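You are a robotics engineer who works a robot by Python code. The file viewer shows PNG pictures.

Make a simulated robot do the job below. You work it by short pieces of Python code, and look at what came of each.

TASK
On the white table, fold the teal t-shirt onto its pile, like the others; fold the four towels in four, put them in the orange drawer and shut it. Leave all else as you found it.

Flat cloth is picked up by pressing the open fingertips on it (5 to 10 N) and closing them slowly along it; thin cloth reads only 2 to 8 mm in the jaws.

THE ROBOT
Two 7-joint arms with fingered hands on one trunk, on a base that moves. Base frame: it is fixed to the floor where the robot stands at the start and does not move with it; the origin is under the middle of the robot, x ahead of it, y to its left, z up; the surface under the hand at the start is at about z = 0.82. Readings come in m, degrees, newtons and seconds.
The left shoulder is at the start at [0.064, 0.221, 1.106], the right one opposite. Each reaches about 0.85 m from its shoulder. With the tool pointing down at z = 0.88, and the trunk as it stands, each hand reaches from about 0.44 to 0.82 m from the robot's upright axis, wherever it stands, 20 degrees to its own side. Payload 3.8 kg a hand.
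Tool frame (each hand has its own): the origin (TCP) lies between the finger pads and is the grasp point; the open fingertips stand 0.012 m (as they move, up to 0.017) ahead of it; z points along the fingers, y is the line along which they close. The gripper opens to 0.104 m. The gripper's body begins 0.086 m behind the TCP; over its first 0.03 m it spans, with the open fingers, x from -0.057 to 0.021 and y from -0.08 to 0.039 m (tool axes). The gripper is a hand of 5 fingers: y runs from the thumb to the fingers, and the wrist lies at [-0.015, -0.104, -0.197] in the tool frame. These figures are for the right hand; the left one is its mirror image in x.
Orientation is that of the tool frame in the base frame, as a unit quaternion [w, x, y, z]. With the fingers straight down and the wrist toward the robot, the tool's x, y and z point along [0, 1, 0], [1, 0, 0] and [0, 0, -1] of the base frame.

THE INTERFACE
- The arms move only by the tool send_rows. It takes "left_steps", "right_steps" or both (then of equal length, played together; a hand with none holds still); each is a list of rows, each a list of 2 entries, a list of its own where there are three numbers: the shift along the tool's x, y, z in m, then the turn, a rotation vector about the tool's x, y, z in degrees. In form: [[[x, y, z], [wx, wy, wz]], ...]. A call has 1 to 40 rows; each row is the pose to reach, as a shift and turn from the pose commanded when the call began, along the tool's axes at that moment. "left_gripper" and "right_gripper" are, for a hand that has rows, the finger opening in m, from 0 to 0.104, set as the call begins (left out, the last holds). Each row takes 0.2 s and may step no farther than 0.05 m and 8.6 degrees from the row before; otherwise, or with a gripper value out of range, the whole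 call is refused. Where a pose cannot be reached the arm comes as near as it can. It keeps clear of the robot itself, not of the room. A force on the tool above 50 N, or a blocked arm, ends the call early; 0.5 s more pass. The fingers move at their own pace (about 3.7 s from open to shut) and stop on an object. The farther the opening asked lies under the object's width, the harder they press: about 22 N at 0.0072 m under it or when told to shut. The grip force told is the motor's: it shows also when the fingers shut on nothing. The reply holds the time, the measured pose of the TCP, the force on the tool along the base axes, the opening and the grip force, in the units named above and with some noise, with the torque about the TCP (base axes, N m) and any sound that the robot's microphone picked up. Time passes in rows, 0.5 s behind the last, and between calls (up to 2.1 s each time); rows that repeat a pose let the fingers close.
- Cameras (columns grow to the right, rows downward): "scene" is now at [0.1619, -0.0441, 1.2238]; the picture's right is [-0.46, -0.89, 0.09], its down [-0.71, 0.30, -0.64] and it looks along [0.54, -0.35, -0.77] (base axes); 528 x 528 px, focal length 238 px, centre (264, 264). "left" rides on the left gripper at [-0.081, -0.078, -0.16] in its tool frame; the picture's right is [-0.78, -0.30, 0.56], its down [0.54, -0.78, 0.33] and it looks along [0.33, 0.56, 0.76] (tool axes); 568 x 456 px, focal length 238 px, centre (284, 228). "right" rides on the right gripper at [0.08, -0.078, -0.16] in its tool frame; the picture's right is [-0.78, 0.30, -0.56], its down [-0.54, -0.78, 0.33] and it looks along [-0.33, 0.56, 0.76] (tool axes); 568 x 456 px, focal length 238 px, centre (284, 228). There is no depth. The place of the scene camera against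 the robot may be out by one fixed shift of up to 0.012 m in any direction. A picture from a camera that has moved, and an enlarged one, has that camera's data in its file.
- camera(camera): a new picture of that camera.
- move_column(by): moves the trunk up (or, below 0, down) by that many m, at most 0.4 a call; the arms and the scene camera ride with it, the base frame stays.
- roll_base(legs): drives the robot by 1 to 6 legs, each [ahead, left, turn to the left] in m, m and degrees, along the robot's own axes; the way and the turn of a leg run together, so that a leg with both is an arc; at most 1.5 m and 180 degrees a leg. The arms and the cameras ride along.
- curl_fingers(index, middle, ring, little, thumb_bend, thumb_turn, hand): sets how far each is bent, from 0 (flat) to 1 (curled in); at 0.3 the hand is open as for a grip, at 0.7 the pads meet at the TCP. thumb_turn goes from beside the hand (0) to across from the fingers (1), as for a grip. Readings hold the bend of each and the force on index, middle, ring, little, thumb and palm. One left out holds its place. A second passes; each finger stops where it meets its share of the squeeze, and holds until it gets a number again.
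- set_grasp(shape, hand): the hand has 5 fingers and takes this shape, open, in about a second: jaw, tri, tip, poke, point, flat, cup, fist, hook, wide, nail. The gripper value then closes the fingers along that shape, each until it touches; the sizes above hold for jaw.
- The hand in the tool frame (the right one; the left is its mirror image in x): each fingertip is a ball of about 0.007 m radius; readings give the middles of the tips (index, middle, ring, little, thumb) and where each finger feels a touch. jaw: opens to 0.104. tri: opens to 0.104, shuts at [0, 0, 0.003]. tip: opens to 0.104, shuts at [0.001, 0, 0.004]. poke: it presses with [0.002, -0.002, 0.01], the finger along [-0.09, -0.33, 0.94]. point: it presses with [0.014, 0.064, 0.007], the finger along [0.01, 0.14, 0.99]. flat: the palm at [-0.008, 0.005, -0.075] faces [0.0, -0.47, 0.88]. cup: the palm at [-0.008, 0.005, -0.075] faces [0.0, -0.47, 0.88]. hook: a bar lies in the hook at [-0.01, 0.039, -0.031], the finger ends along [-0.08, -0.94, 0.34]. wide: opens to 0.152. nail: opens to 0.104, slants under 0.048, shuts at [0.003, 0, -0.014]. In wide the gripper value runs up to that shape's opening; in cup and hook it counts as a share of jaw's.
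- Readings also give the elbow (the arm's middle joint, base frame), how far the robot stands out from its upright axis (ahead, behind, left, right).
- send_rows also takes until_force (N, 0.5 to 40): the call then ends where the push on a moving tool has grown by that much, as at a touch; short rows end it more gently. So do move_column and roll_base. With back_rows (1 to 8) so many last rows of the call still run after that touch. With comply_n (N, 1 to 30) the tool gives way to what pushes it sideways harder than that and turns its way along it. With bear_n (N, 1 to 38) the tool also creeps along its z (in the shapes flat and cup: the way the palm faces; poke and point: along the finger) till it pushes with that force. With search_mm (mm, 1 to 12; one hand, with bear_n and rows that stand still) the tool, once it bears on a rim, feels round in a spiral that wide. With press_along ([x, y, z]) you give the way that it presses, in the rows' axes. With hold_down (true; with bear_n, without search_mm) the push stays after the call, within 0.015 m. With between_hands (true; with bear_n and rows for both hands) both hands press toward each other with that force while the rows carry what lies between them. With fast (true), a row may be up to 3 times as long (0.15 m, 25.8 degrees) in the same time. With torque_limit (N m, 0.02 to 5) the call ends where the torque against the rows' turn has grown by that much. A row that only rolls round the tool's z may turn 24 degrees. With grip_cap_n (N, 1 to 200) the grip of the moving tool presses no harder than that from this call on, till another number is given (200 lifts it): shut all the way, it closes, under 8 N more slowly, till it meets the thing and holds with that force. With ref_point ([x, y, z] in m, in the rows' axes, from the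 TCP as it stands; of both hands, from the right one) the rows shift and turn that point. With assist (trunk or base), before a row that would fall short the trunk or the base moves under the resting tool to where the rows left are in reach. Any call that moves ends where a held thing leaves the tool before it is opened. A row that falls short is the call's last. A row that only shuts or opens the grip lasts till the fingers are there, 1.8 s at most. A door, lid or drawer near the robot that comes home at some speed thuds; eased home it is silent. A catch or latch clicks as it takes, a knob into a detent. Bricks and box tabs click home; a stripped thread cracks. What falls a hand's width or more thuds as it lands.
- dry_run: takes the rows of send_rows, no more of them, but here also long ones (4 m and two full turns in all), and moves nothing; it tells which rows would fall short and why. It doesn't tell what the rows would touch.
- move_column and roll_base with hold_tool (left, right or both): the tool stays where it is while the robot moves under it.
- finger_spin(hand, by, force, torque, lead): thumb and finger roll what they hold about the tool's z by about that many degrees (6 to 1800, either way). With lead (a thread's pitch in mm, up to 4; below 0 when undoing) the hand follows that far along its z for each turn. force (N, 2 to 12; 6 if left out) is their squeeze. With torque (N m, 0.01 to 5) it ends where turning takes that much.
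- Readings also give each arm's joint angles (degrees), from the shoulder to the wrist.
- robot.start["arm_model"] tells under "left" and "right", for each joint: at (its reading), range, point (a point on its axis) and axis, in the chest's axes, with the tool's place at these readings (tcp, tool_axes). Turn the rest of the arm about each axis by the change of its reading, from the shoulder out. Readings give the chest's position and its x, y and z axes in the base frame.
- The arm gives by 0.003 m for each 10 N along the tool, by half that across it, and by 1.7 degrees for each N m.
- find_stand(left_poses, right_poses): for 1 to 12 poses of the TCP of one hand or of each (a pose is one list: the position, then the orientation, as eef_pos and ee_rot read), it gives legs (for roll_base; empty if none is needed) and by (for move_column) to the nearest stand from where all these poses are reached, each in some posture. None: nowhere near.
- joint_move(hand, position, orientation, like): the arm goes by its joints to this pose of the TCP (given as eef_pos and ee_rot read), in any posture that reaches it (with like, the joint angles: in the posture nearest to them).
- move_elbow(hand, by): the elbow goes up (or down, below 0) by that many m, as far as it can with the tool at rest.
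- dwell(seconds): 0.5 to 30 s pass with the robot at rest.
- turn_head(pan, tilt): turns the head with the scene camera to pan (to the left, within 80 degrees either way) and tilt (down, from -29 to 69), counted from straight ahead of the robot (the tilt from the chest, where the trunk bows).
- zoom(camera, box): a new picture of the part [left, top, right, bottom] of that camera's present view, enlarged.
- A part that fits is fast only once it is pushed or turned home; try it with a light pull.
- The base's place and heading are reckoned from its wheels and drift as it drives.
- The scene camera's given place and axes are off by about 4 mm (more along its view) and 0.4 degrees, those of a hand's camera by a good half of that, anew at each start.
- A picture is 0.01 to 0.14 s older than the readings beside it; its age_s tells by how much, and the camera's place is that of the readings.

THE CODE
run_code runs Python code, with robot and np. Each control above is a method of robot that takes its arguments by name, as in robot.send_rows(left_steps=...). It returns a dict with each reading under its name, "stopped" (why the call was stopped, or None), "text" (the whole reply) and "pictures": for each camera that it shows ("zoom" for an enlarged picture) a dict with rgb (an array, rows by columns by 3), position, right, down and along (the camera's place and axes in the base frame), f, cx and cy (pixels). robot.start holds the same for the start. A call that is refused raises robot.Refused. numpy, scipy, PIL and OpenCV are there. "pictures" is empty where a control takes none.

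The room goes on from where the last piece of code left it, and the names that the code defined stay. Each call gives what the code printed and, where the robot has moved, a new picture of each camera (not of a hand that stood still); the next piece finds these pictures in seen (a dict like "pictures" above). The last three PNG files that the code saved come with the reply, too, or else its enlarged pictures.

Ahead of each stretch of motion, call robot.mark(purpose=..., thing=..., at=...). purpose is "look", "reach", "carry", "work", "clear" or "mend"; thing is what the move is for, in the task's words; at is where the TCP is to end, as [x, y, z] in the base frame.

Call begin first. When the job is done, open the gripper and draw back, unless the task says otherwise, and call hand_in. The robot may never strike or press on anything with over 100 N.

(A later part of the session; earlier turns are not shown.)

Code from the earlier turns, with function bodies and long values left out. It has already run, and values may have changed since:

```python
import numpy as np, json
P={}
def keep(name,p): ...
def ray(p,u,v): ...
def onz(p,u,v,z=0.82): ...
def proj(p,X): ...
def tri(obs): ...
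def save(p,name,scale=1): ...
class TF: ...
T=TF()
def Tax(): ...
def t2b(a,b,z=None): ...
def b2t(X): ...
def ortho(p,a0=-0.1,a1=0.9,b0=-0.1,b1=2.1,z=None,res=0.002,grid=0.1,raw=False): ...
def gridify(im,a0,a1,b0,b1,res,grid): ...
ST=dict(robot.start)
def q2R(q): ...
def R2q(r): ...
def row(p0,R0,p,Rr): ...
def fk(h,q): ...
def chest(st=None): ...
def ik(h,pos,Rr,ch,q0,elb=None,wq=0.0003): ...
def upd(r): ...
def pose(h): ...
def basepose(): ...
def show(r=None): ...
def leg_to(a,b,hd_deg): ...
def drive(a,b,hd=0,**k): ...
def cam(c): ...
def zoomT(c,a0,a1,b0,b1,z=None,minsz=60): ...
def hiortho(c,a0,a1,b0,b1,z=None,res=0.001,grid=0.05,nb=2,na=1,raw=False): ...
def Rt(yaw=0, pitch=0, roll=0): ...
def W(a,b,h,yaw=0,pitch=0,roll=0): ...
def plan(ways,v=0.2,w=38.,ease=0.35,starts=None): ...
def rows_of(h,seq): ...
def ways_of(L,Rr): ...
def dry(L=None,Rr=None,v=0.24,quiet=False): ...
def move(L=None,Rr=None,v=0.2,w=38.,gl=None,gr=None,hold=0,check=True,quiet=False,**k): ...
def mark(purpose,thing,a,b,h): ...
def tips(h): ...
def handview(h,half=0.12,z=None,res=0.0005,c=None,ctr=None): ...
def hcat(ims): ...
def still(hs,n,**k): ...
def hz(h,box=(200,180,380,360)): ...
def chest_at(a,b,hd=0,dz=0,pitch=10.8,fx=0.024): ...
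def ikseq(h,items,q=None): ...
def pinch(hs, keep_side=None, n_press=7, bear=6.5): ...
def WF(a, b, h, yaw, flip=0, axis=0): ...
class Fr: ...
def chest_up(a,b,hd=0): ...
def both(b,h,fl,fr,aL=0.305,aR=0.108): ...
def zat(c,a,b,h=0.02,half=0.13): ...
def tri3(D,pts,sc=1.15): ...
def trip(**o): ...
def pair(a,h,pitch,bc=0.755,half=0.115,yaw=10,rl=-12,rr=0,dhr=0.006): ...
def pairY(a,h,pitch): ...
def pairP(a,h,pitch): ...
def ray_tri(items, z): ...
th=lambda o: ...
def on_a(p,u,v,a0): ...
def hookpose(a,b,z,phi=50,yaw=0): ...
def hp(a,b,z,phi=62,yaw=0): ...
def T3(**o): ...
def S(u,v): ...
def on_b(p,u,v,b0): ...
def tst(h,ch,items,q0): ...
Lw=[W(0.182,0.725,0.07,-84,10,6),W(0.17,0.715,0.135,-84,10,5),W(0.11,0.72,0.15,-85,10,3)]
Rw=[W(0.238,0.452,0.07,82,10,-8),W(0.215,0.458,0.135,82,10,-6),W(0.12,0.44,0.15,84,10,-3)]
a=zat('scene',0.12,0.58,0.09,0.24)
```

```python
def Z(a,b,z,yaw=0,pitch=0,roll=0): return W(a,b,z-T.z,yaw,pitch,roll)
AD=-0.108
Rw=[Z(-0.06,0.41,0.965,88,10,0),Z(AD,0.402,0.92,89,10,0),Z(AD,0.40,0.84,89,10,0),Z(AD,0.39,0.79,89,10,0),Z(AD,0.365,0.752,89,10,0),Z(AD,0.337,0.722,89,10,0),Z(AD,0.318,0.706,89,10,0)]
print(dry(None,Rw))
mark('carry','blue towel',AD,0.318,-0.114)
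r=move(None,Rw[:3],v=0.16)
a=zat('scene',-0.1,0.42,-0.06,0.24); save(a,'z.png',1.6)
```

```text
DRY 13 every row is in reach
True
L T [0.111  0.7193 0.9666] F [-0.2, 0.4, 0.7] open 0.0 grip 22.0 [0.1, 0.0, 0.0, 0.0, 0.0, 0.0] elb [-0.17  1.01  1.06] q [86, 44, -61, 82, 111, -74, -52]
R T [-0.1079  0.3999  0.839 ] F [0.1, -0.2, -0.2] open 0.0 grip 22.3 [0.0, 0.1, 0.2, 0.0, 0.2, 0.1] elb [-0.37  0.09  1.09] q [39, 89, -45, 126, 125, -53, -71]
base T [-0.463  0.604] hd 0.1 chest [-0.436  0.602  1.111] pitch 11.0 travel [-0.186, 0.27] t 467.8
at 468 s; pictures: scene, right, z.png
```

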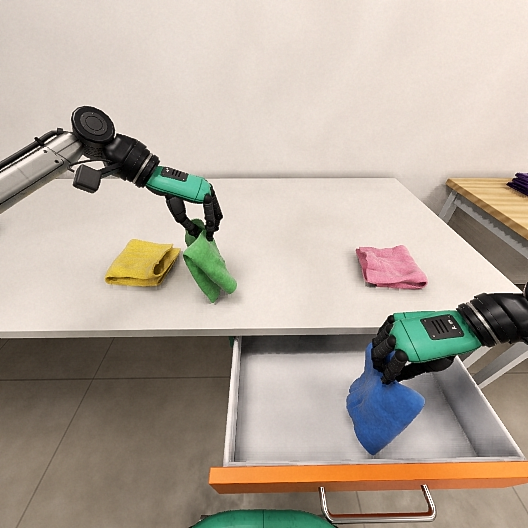

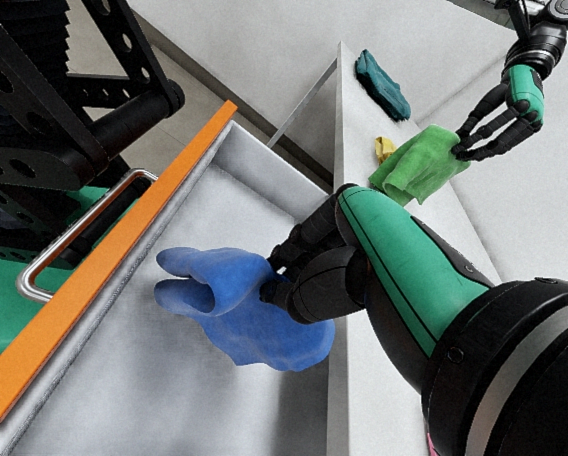

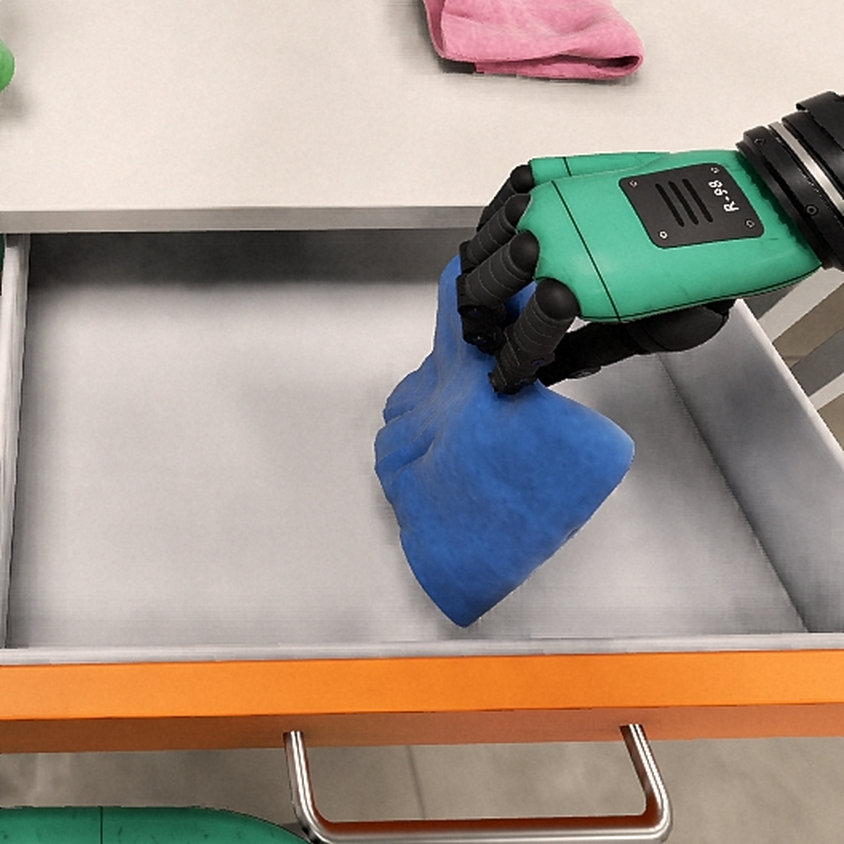

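```python
AD=-0.099
Rw=[Z(AD,0.403,0.80,89,10,0),Z(AD,0.385,0.772,89,10,0),Z(AD,0.36,0.745,89,10,0),Z(AD,0.335,0.721,89,10,0),Z(AD,0.318,0.706,89,10,0)]
r=move(None,Rw,v=0.07,hold=1)
a=zat('scene',-0.1,0.38,-0.1,0.22); save(a,'z.png',1.6)
```

```text
L T [0.1106 0.7196 0.9667] F [-0.3, 0.4, 0.7] open 0.0 grip 21.8 [0.0, 0.0, 0.1, 0.0, 0.0, 0.0] elb [-0.17  1.01  1.06] q [86, 44, -61, 82, 111, -74, -52]
R T [-0.0987  0.3188  0.7083] F [0.2, 1.2, 3.9] open 0.0 grip 22.6 [0.0, 0.0, 0.0, 0.0, 0.0, 0.1] elb [-0.36  0.1   1.05] q [28, 82, -49, 104, 128, -54, -98]
base T [-0.463  0.604] hd 0.1 chest [-0.437  0.602  1.111] pitch 11.0 travel [-0.186, 0.27] t 471.6
at 472 s; pictures: scene, right, z.png
```

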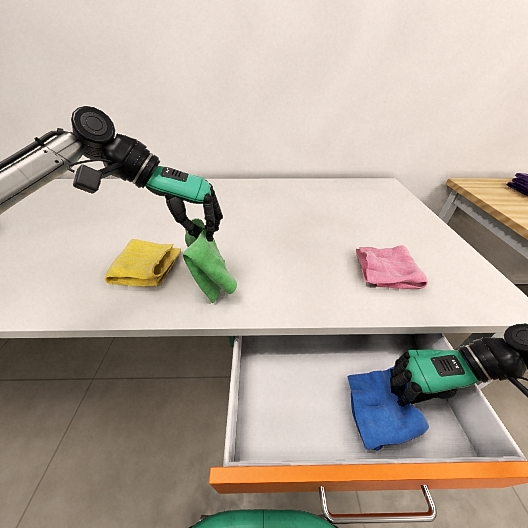

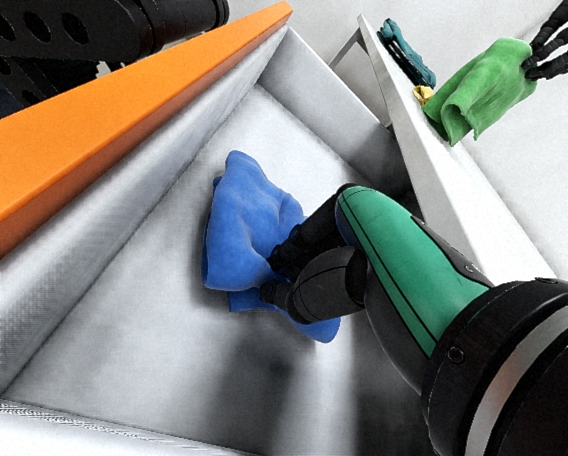

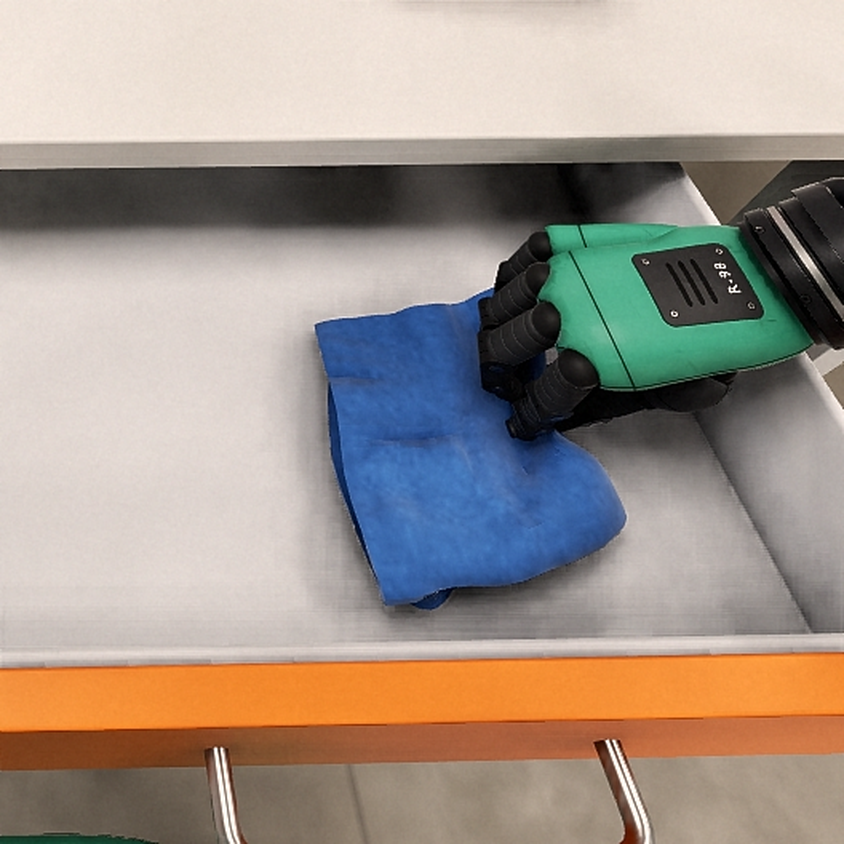

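```python
cam('right'); save(hz('right',(160,130,380,360)),'h.png',1.8)
```

```text
at 472 s; pictures: h.png
```

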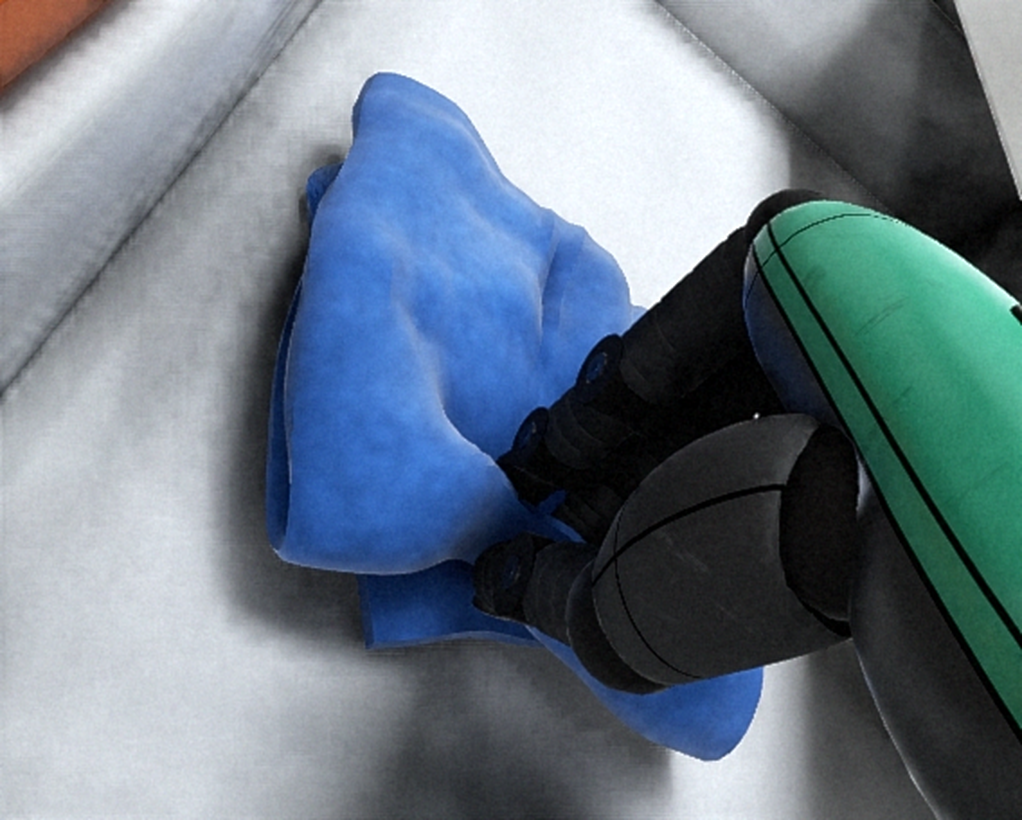

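```python
mark('mend','blue towel',AD,0.43,0.0)
Rw=[Z(AD,0.335,0.745,89,12,0),Z(AD-0.003,0.38,0.80,89,24,0),Z(AD-0.005,0.43,0.825,89,38,0)]
r=move(None,Rw,v=0.1,w=25,hold=1)
cam('left')
a=zat('scene',-0.1,0.45,-0.06,0.2); b=zat('left',-0.1,0.45,-0.06,0.16)
save(hcat([a['rgb'],b['rgb'],hz('right',(120,150,380,410))]),'z.png',1.15)
```

```text
L T [0.1109 0.7193 0.9665] F [-0.3, 0.6, 0.5] open 0.0 grip 22.3 [0.1, 0.1, 0.0, 0.0, 0.0, 0.0] elb [-0.17  1.01  1.06] q [86, 44, -61, 82, 111, -74, -52]
R T [-0.1033  0.4294  0.8233] F [-0.2, -0.2, -0.5] open 0.0 grip 22.3 [0.0, 0.1, 0.0, 0.0, 0.0, 0.0] elb [-0.36  0.09  1.06] q [33, 84, -52, 114, 160, -54, -110]
base T [-0.463  0.604] hd 0.1 chest [-0.437  0.602  1.111] pitch 11.0 travel [-0.186, 0.27] t 474.6
at 475 s; pictures: scene, right, z.png
```

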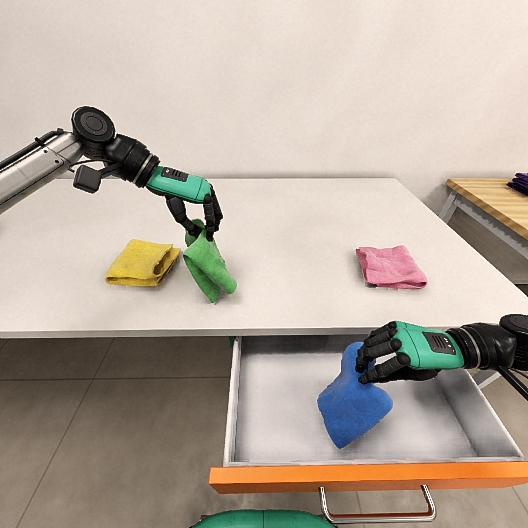

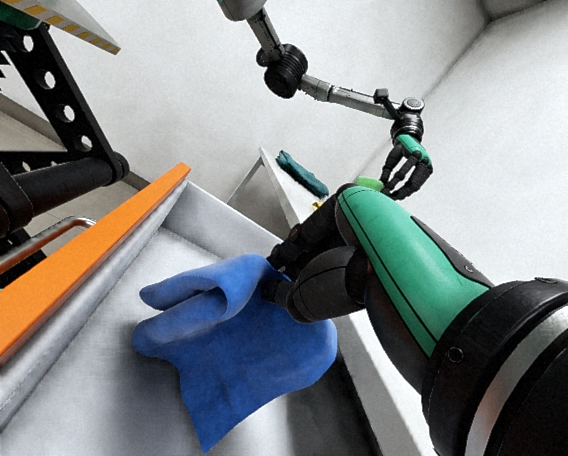

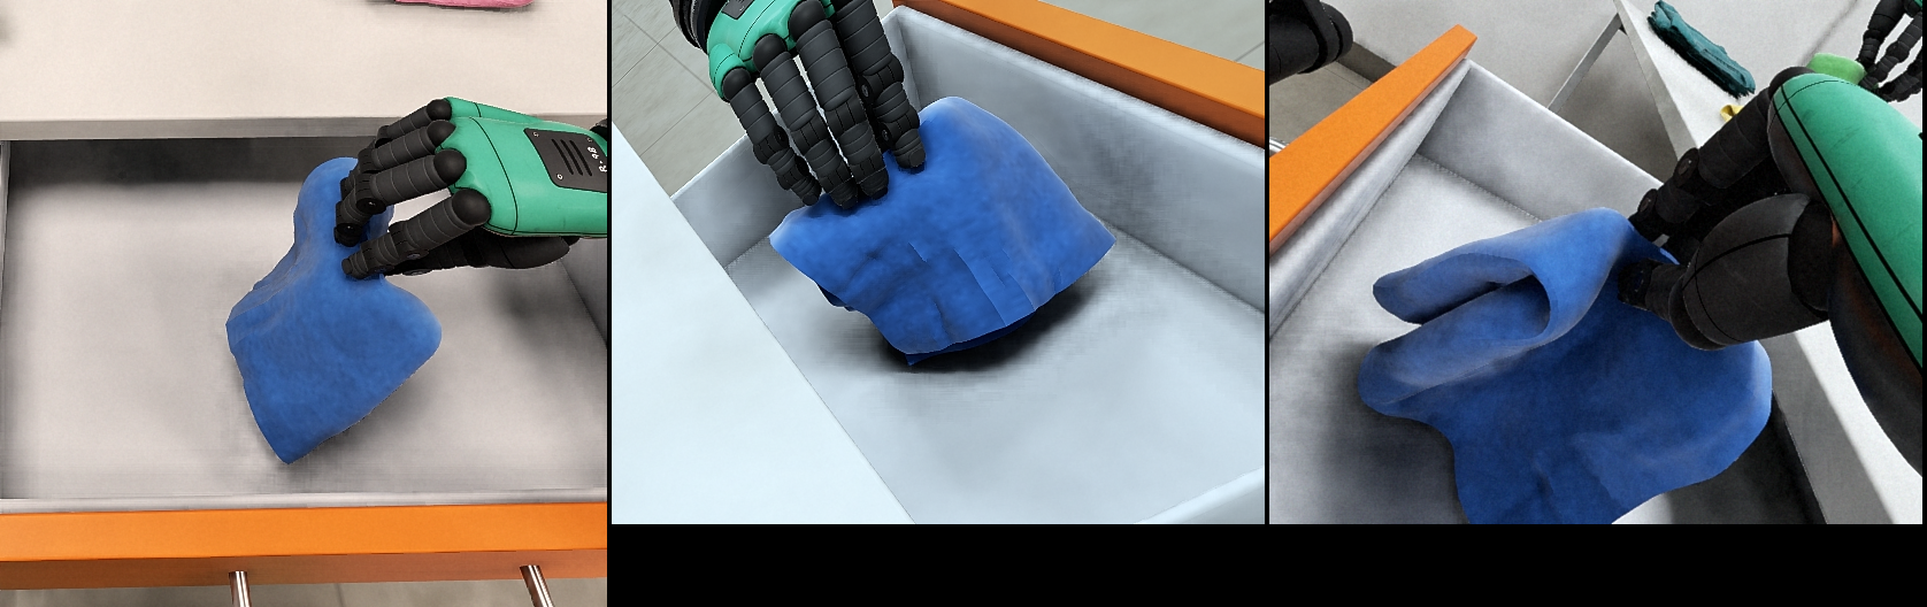

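```python
cam('right')
p=P['right']; tcp=pose('right')[0]
for nm,(u,v) in dict(corner=(205,452),nearB=(133,343),nearT=(140,292),farTop=(335,345)).items():
    o,d=ray(p,u,v); d=d/np.linalg.norm(d)
    print(nm)
    for s in (0.16,0.18,0.20,0.22,0.24,0.26,0.28):
        X=o+s*d; print('   ',s,b2t(X).round(3),round(np.linalg.norm(X-tcp),3))
print('left cam lowest',b2t(onz(b,(910-612)/1.15,365/1.15,0.69)).round(3))
save(P['right']['rgb'],'h.png',1.8)
```

```text
corner
    0.16 [-0.121  0.333  0.77 ] 0.112
    0.18 [-0.113  0.34   0.753] 0.114
    0.2 [-0.104  0.348  0.737] 0.119
    0.22 [-0.096  0.356  0.721] 0.127
    0.24 [-0.087  0.364  0.704] 0.137
    0.26 [-0.079  0.371  0.688] 0.15
    0.28 [-0.071  0.379  0.671] 0.164
nearB
    0.16 [-0.173  0.368  0.775] 0.105
    0.18 [-0.171  0.38   0.759] 0.106
    0.2 [-0.17   0.392  0.744] 0.11
    0.22 [-0.168  0.404  0.728] 0.118
    0.24 [-0.166  0.416  0.712] 0.128
    0.26 [-0.164  0.429  0.696] 0.141
    0.28 [-0.163  0.441  0.68 ] 0.155
nearT
    0.16 [-0.184  0.386  0.79 ] 0.098
    0.18 [-0.184  0.4    0.776] 0.098
    0.2 [-0.183  0.415  0.763] 0.102
    0.22 [-0.183  0.429  0.749] 0.109
    0.24 [-0.183  0.443  0.735] 0.12
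    0.26 [-0.182  0.458  0.721] 0.132
    0.28 [-0.182  0.472  0.707] 0.147
farTop
    0.16 [-0.078  0.365  0.832] 0.07
    0.18 [-0.064  0.377  0.824] 0.066
    0.2 [-0.051  0.388  0.815] 0.067
    0.22 [-0.037  0.4    0.806] 0.075
    0.24 [-0.023  0.412  0.798] 0.086
    0.26 [-0.01   0.424  0.789] 0.1
    0.28 [0.004 0.435 0.78 ] 0.116
left cam lowest [-0.067  0.447  0.69 ]
at 475 s; pictures: h.png
```

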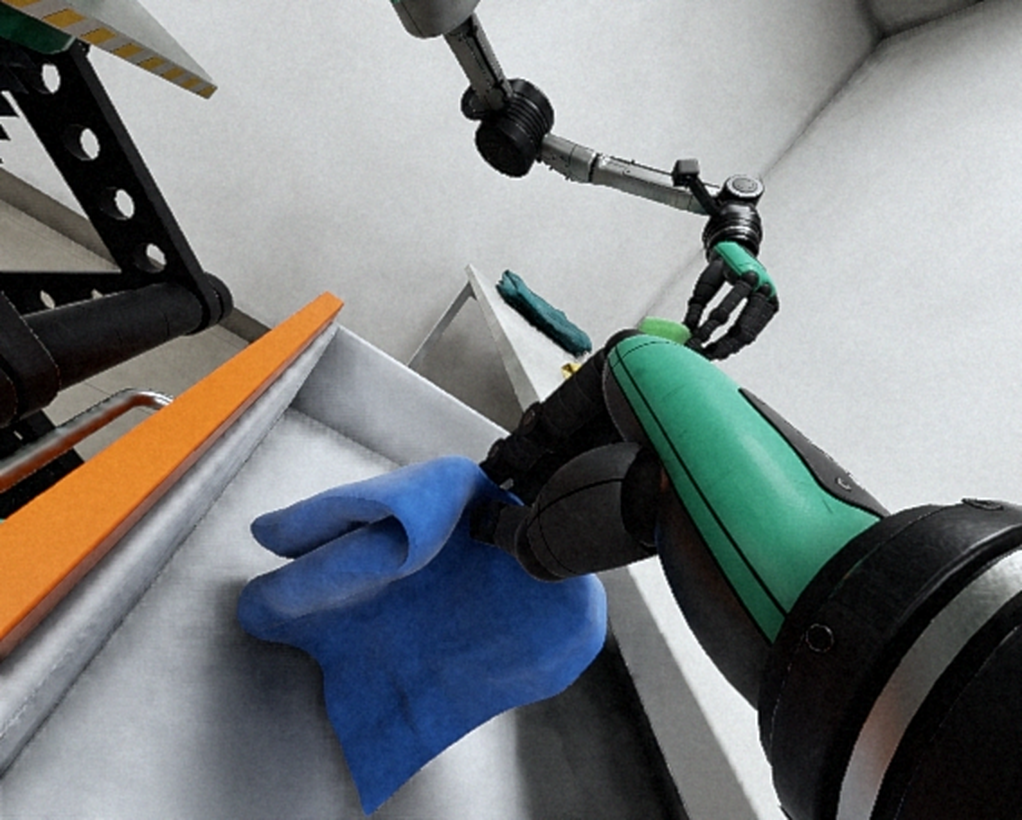

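```python
r=move(None,[Z(AD-0.005,0.45,0.862,89,38,0),Z(AD-0.005,0.49,0.868,89,38,0)],v=0.1,w=25,hold=2)
cam('left')
a=zat('scene',-0.1,0.5,-0.03,0.2); b=zat('left',-0.1,0.5,-0.03,0.16)
save(hcat([a['rgb'],b['rgb'],hz('right',(100,196,380,456))]),'z.png',1.15)
```

```text
L T [0.111  0.7192 0.9666] F [-0.5, 0.5, 0.5] open 0.0 grip 21.6 [0.0, 0.1, 0.0, 0.1, 0.0, 0.1] elb [-0.17  1.01  1.06] q [86, 44, -61, 82, 111, -74, -52]
R T [-0.1042  0.4899  0.8683] F [-0.4, -0.3, -0.5] open 0.0 grip 22.3 [0.1, 0.0, 0.0, 0.0, 0.1, 0.0] elb [-0.35  0.1   1.05] q [37, 80, -50, 123, 153, -46, -95]
base T [-0.463  0.604] hd 0.1 chest [-0.436  0.602  1.111] pitch 11.0 travel [-0.186, 0.27] t 477.2
at 478 s; pictures: scene, right, z.png
```

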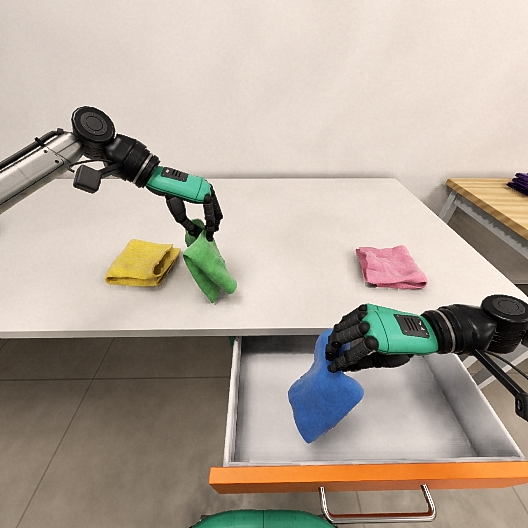

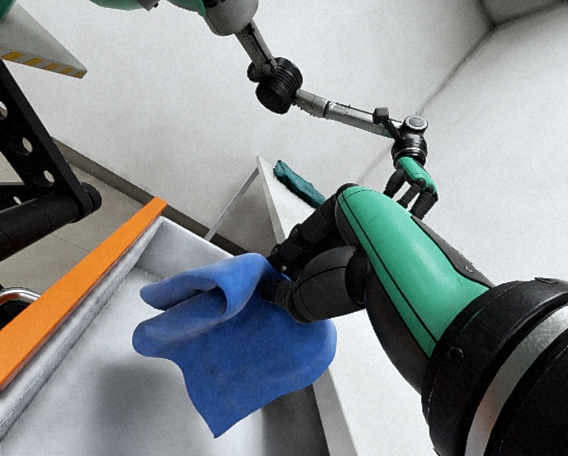

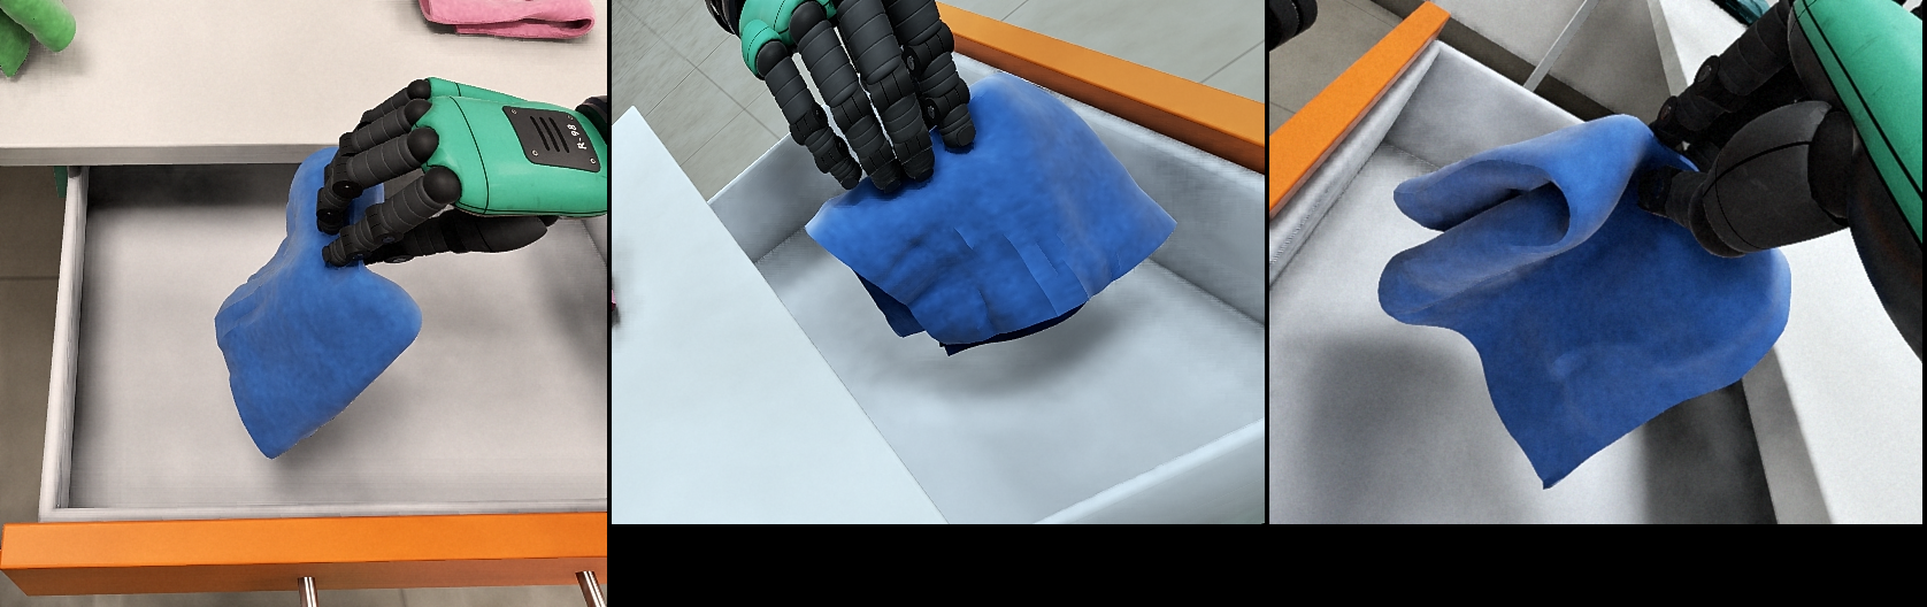

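```python
tcp=b2t(pose('right')[0])
for nm,(ur,ul) in dict(c1=((215,437),(905,337)),c2=((215,437),(948,355))).items():
    X,e=tri([(P['right'],*ur),(b,(ul[0]-612)/1.15,ul[1]/1.15)]); print(nm,b2t(X).round(3),(b2t(X)-tcp).round(3),np.round(e,1).tolist())
X,e=tri([(a,272/1.15,458/1.15),(b,(1177-612)/1.15,222/1.15)]); print('near top',(b2t(X)-tcp).round(3),np.round(e,1).tolist())
```

```text
c1 [-0.066  0.398  0.661] [ 0.039 -0.091 -0.207] [[-7.0, -5.1], [-8.8, 1.0]]
c2 [-0.071  0.415  0.643] [ 0.033 -0.075 -0.226] [[-19.2, -16.0], [-28.2, 2.4]]
near top [-0.075  0.042 -0.099] [[-2.1, 2.6], [-4.4, -0.3]]
at 478 s; pictures: none, as the robot has not moved
```

```python
Rw=[Z(-0.088,0.51,0.835,89,36,-16),Z(-0.088,0.475,0.811,89,36,-16),Z(-0.094,0.428,0.792,89,34,-15),Z(-0.10,0.388,0.769,89,29,-12),Z(-0.102,0.357,0.743,89,21,-9)]
print(dry(None,Rw+[Z(-0.102,0.333,0.722,89,14,-6),Z(-0.102,0.32,0.712,89,11,-5)]))
```

```text
DRY 9 every row is in reach
True
at 478 s; pictures: scene
```

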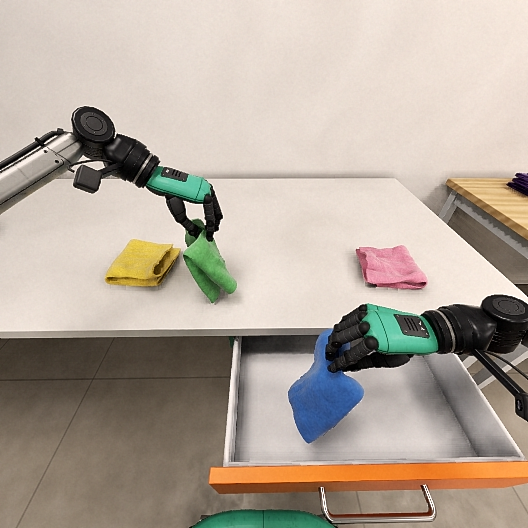

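```python
mark('mend','blue towel',-0.102,0.32,-0.108)
r=move(None,Rw,v=0.09,w=25)
a=zat('scene',-0.1,0.40,-0.1,0.2)
save(hcat([a['rgb'],hz('right',(120,130,380,390))]),'z.png',1.3)
```

```text
L T [0.111  0.7193 0.9666] F [-0.5, 0.5, 0.4] open 0.0 grip 22.1 [0.0, 0.1, 0.1, 0.0, 0.0, 0.0] elb [-0.17  1.01  1.06] q [86, 44, -61, 82, 111, -74, -52]
R T [-0.1019  0.3568  0.7435] F [-0.3, -0.1, 0.0] open 0.0 grip 21.8 [0.1, 0.1, 0.1, 0.0, 0.0, 0.0] elb [-0.37  0.09  1.08] q [-1, 88, -25, 112, 150, -44, -117]
base T [-0.463  0.604] hd 0.1 chest [-0.437  0.602  1.111] pitch 11.0 travel [-0.186, 0.27] t 481.4
at 481 s; pictures: scene, right, z.png
```

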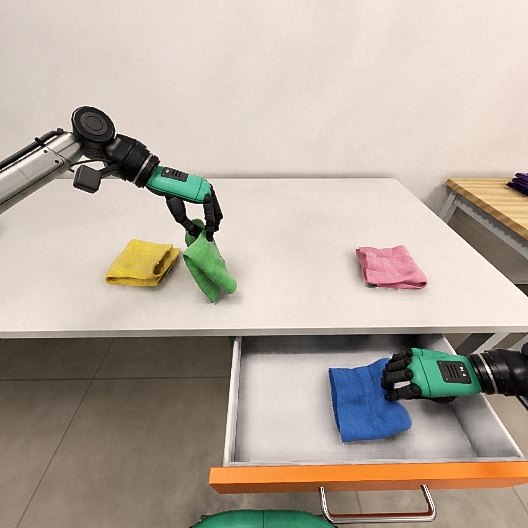

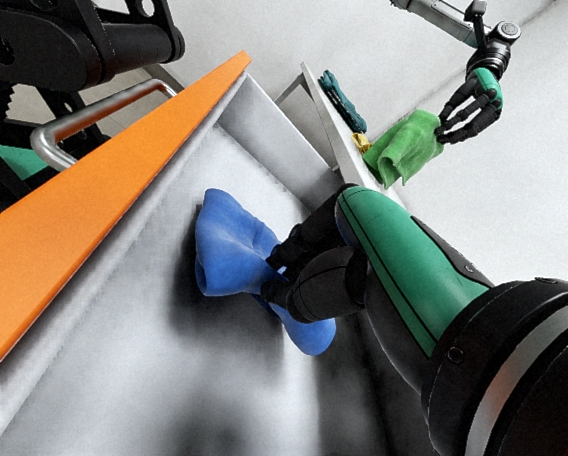

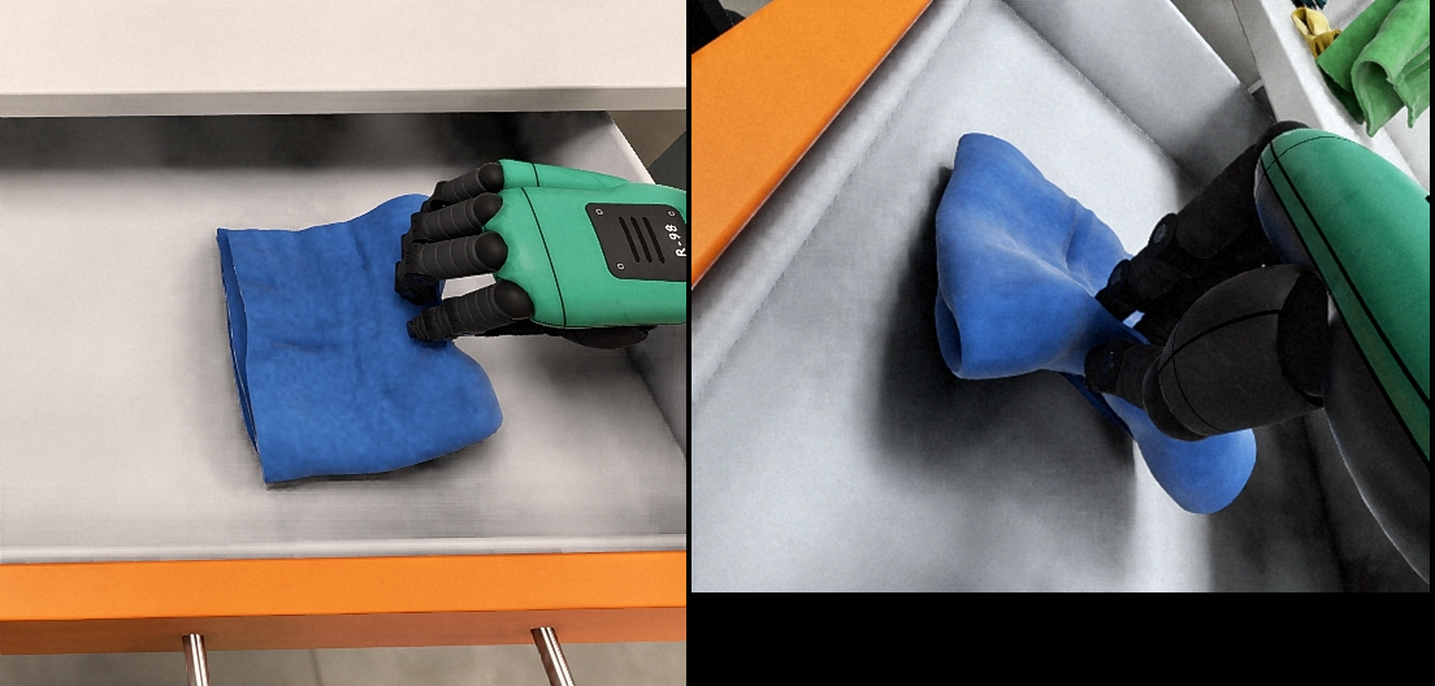

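```python
mark('carry','blue towel',-0.102,0.316,-0.11)
r=move(None,[Z(-0.102,0.333,0.722,89,14,-6),Z(-0.102,0.316,0.711,89,11,-5)],v=0.07,w=25,quiet=True); print(ST['right_force'])
mark('clear','blue towel',-0.09,0.30,0.05)
r=move(None,[Z(-0.102,0.303,0.714,89,8,-5)],v=0.012,gr=0.042,hold=1,quiet=True); print(ST['right_force'],ST['right_opening'])
r=move(None,[Z(-0.102,0.298,0.76,89,6,-5),Z(-0.095,0.295,0.87,87,6,-5)],v=0.1)
a=zat('scene',-0.1,0.40,-0.1,0.2)
save(hcat([a['rgb'],zat('right',-0.1,0.36,-0.13,0.13)['rgb']]),'z.png',1.3)
```

```text
[-0.1, 0.2, 0.4]
[-0.3, 0.2, 0.2] 0.0425
L T [0.1107 0.7193 0.9668] F [-0.8, 0.6, 0.3] open 0.0 grip 22.0 [0.0, 0.1, 0.0, 0.0, 0.0, 0.1] elb [-0.17  1.01  1.06] q [86, 44, -61, 82, 111, -74, -52]
R T [-0.0955  0.2951  0.87  ] F [-0.2, 0.0, 0.1] open 0.0425 grip 0.0 [0.1, 0.0, 0.0, 0.1, 0.0, 0.0] elb [-0.4   0.1   1.19] q [29, 110, -37, 120, 146, -53, -95]
base T [-0.463  0.604] hd 0.1 chest [-0.437  0.602  1.111] pitch 11.0 travel [-0.186, 0.27] t 487.4
at 488 s; pictures: scene, right, z.png
```

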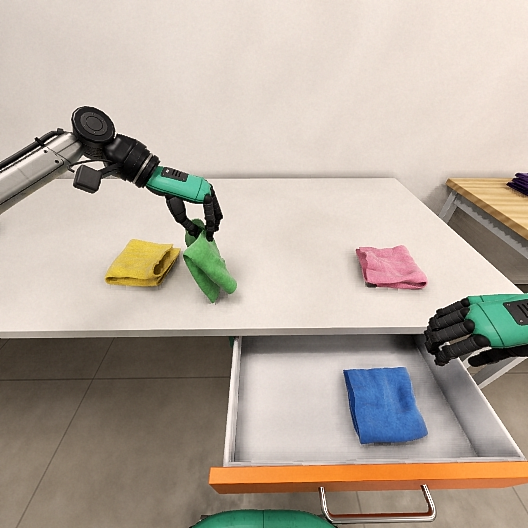

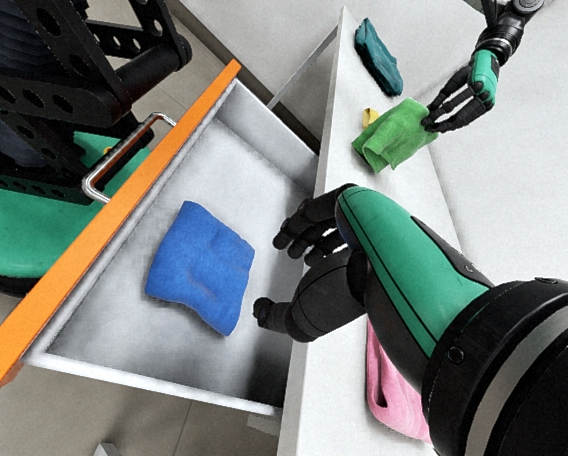

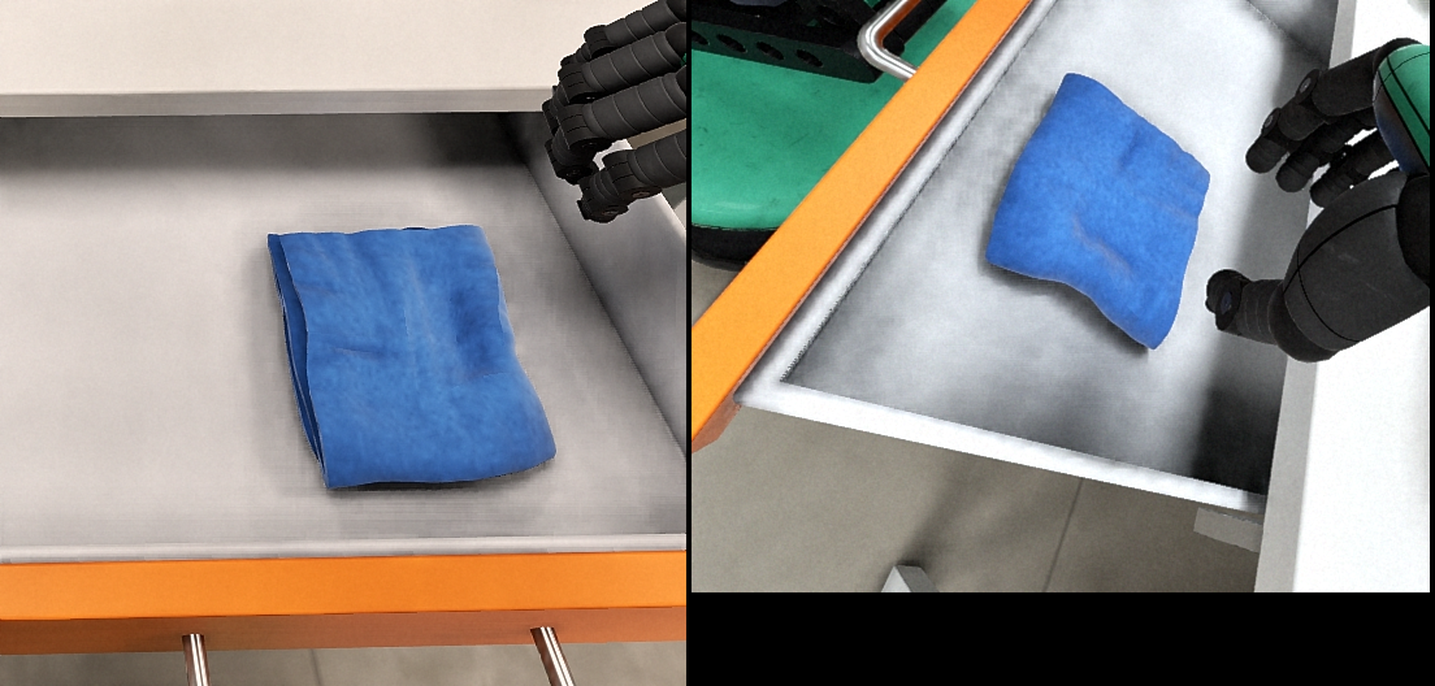

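```python
i1=hiortho('scene',-0.25,0.05,0.15,0.70,z=0.70,res=0.0008,grid=0.05,nb=1); save(i1,'o1.png',1.2)
Lw=[Z(0.03,0.67,0.972,-87,16,6),Z(-0.06,0.56,0.965,-89,26,12),Z(-0.088,0.45,0.91,-89,34,16),Z(-0.088,0.39,0.858,-89,36,16)]
Rw=[Z(-0.05,0.28,0.915,86,7,-6),Z(0.06,0.24,0.93,84,8,-8),Z(0.145,0.222,0.905,84,8,-8),Z(0.158,0.222,0.87,84,8,-8)]
Lr=[Z(-0.088,0.415,0.817,-89,36,16),Z(-0.094,0.458,0.796,-89,34,15),Z(-0.10,0.497,0.771,-89,29,12),Z(-0.102,0.525,0.744,-89,20,9)]
Le=[Z(-0.102,0.544,0.723,-89,13,6),Z(-0.102,0.556,0.712,-89,9,5)]
print(dry(Lw+Lr+Le,Rw+[Rw[-1]]*6))
```

```text
DRY 17 every row is in reach
True
at 488 s; pictures: scene, o1.png
```

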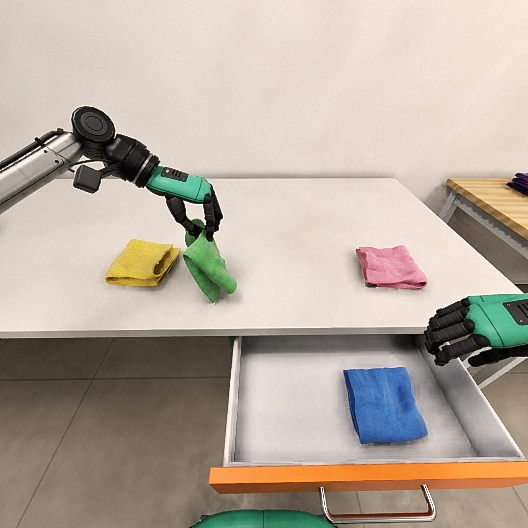

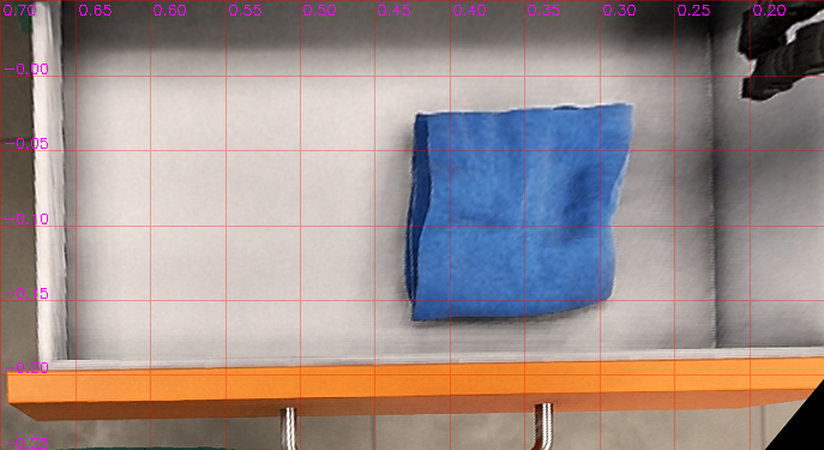

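```python
mark('carry','green towel',-0.102,0.556,-0.108)
r=move(Lw,Rw,v=0.15,w=30,hold=1)
a=zat('scene',-0.1,0.42,-0.03,0.2)
save(hcat([a['rgb'],hz('left',(100,196,380,456))]),'z.png',1.3)
save(handview('right',0.11,z=0.832),'h.png',1.2); print(tips('right').round(4))
```

```text
L T [-0.0884  0.3905  0.8569] F [-0.7, 0.4, 0.6] open 0.0 grip 22.0 [0.1, 0.0, 0.0, 0.0, 0.1, 0.0] elb [-0.2   0.91  0.91] q [55, 22, -76, 114, 36, -28, 0]
R T [0.1582 0.2231 0.8692] F [-0.4, 0.1, 0.1] open 0.0425 grip 0.0 [0.1, 0.1, 0.0, 0.0, 0.1, 0.0] elb [-0.18  0.2   1.03] q [75, 41, -31, 38, 92, -96, -96]
base T [-0.463  0.604] hd 0.1 chest [-0.436  0.602  1.111] pitch 11.0 travel [-0.186, 0.27] t 491.6
[[0.1555 0.2525 0.8687]
 [0.1725 0.2494 0.8712]
 [0.188  0.2468 0.8769]
 [0.2019 0.2472 0.891 ]
 [0.1555 0.1951 0.8621]]
at 492 s; pictures: scene, right, left, z.png, h.png
```

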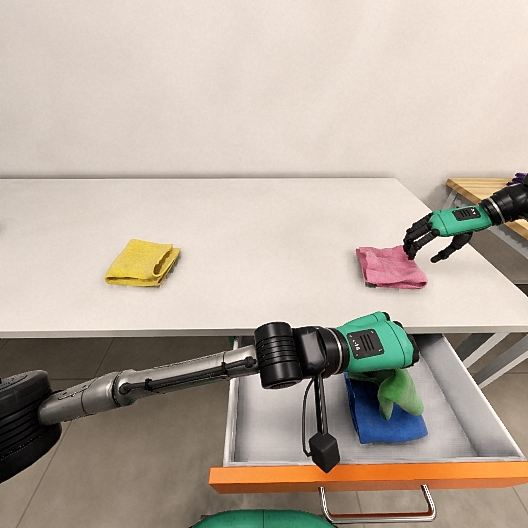

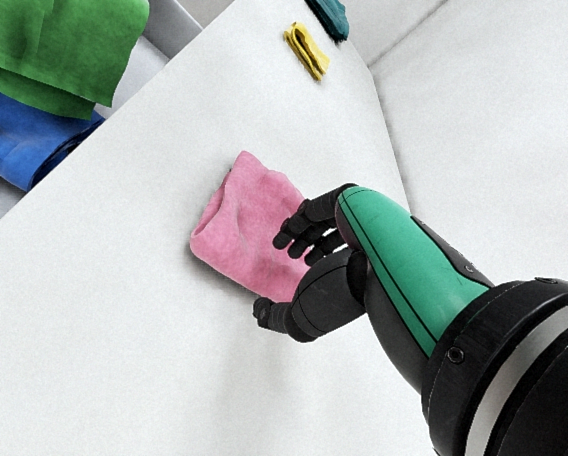

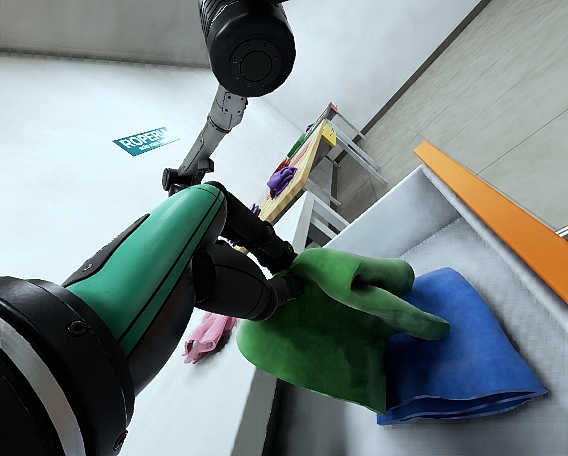

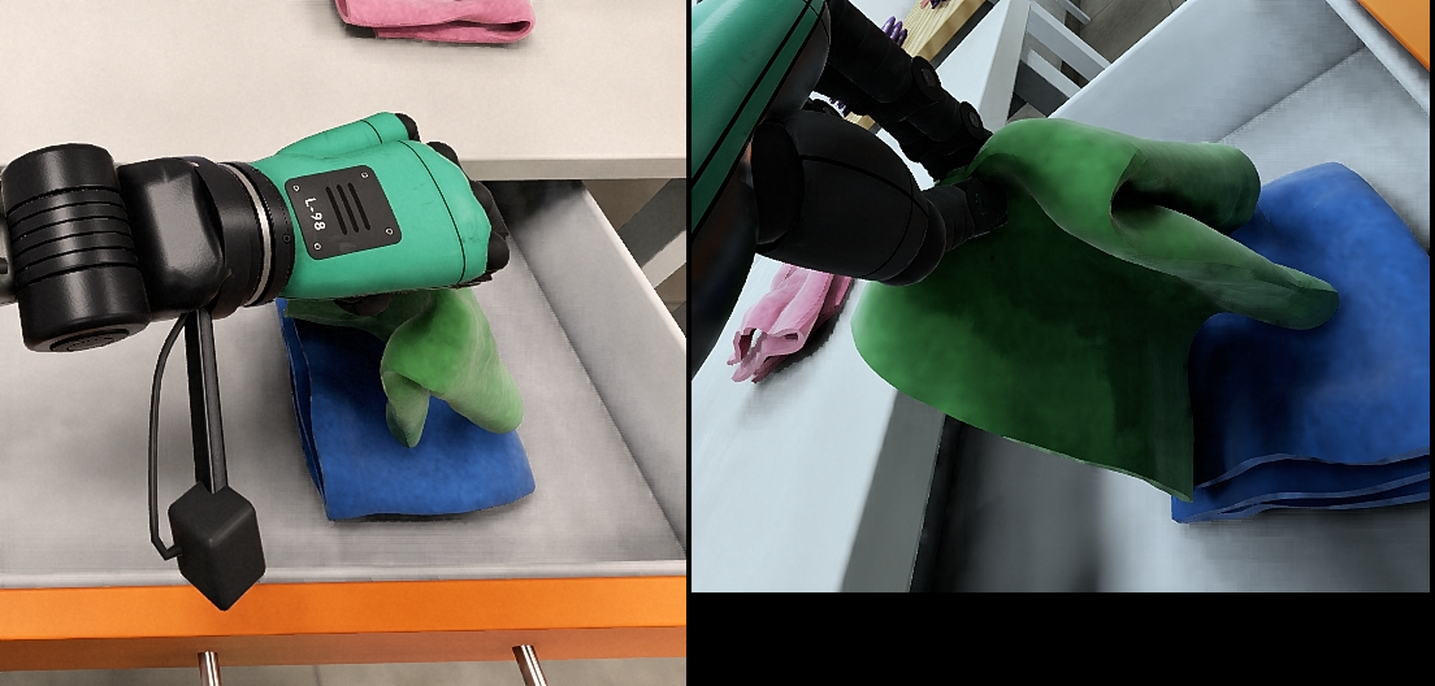

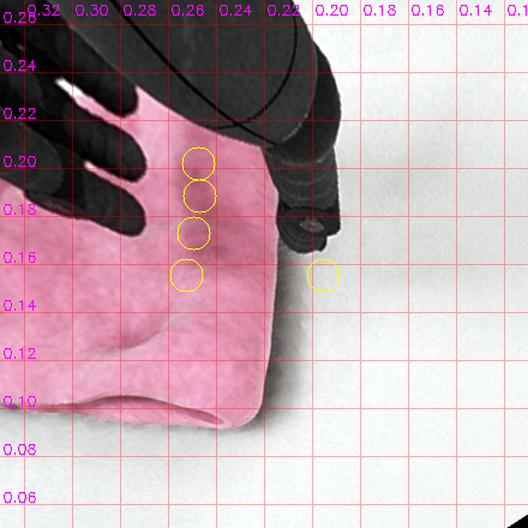

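```python
Lr=[Z(-0.088,0.418,0.82,-89,36,16),Z(-0.094,0.462,0.797,-89,34,15),Z(-0.10,0.501,0.772,-89,29,12),Z(-0.102,0.528,0.744,-89,20,9)]
r=move(Lr,None,v=0.09,w=25)
a=zat('scene',-0.1,0.48,-0.1,0.2)
save(hcat([a['rgb'],hz('left',(120,130,380,390))]),'z.png',1.3)
```

```text
L T [-0.1026  0.5271  0.744 ] F [-0.8, 0.1, 0.8] open 0.0 grip 22.3 [0.0, 0.0, 0.0, 0.1, 0.1, 0.0] elb [-0.2   1.    0.98] q [70, 43, -98, 118, 56, -19, -9]
R T [0.1583 0.2229 0.8689] F [-0.3, 0.1, 0.3] open 0.0425 grip 0.0 [0.0, 0.0, 0.0, 0.0, 0.0, 0.1] elb [-0.18  0.2   1.03] q [75, 41, -31, 38, 92, -96, -96]
base T [-0.463  0.604] hd 0.1 chest [-0.437  0.602  1.112] pitch 10.9 travel [-0.186, 0.27] t 495.2
at 495 s; pictures: scene, left, z.png
```

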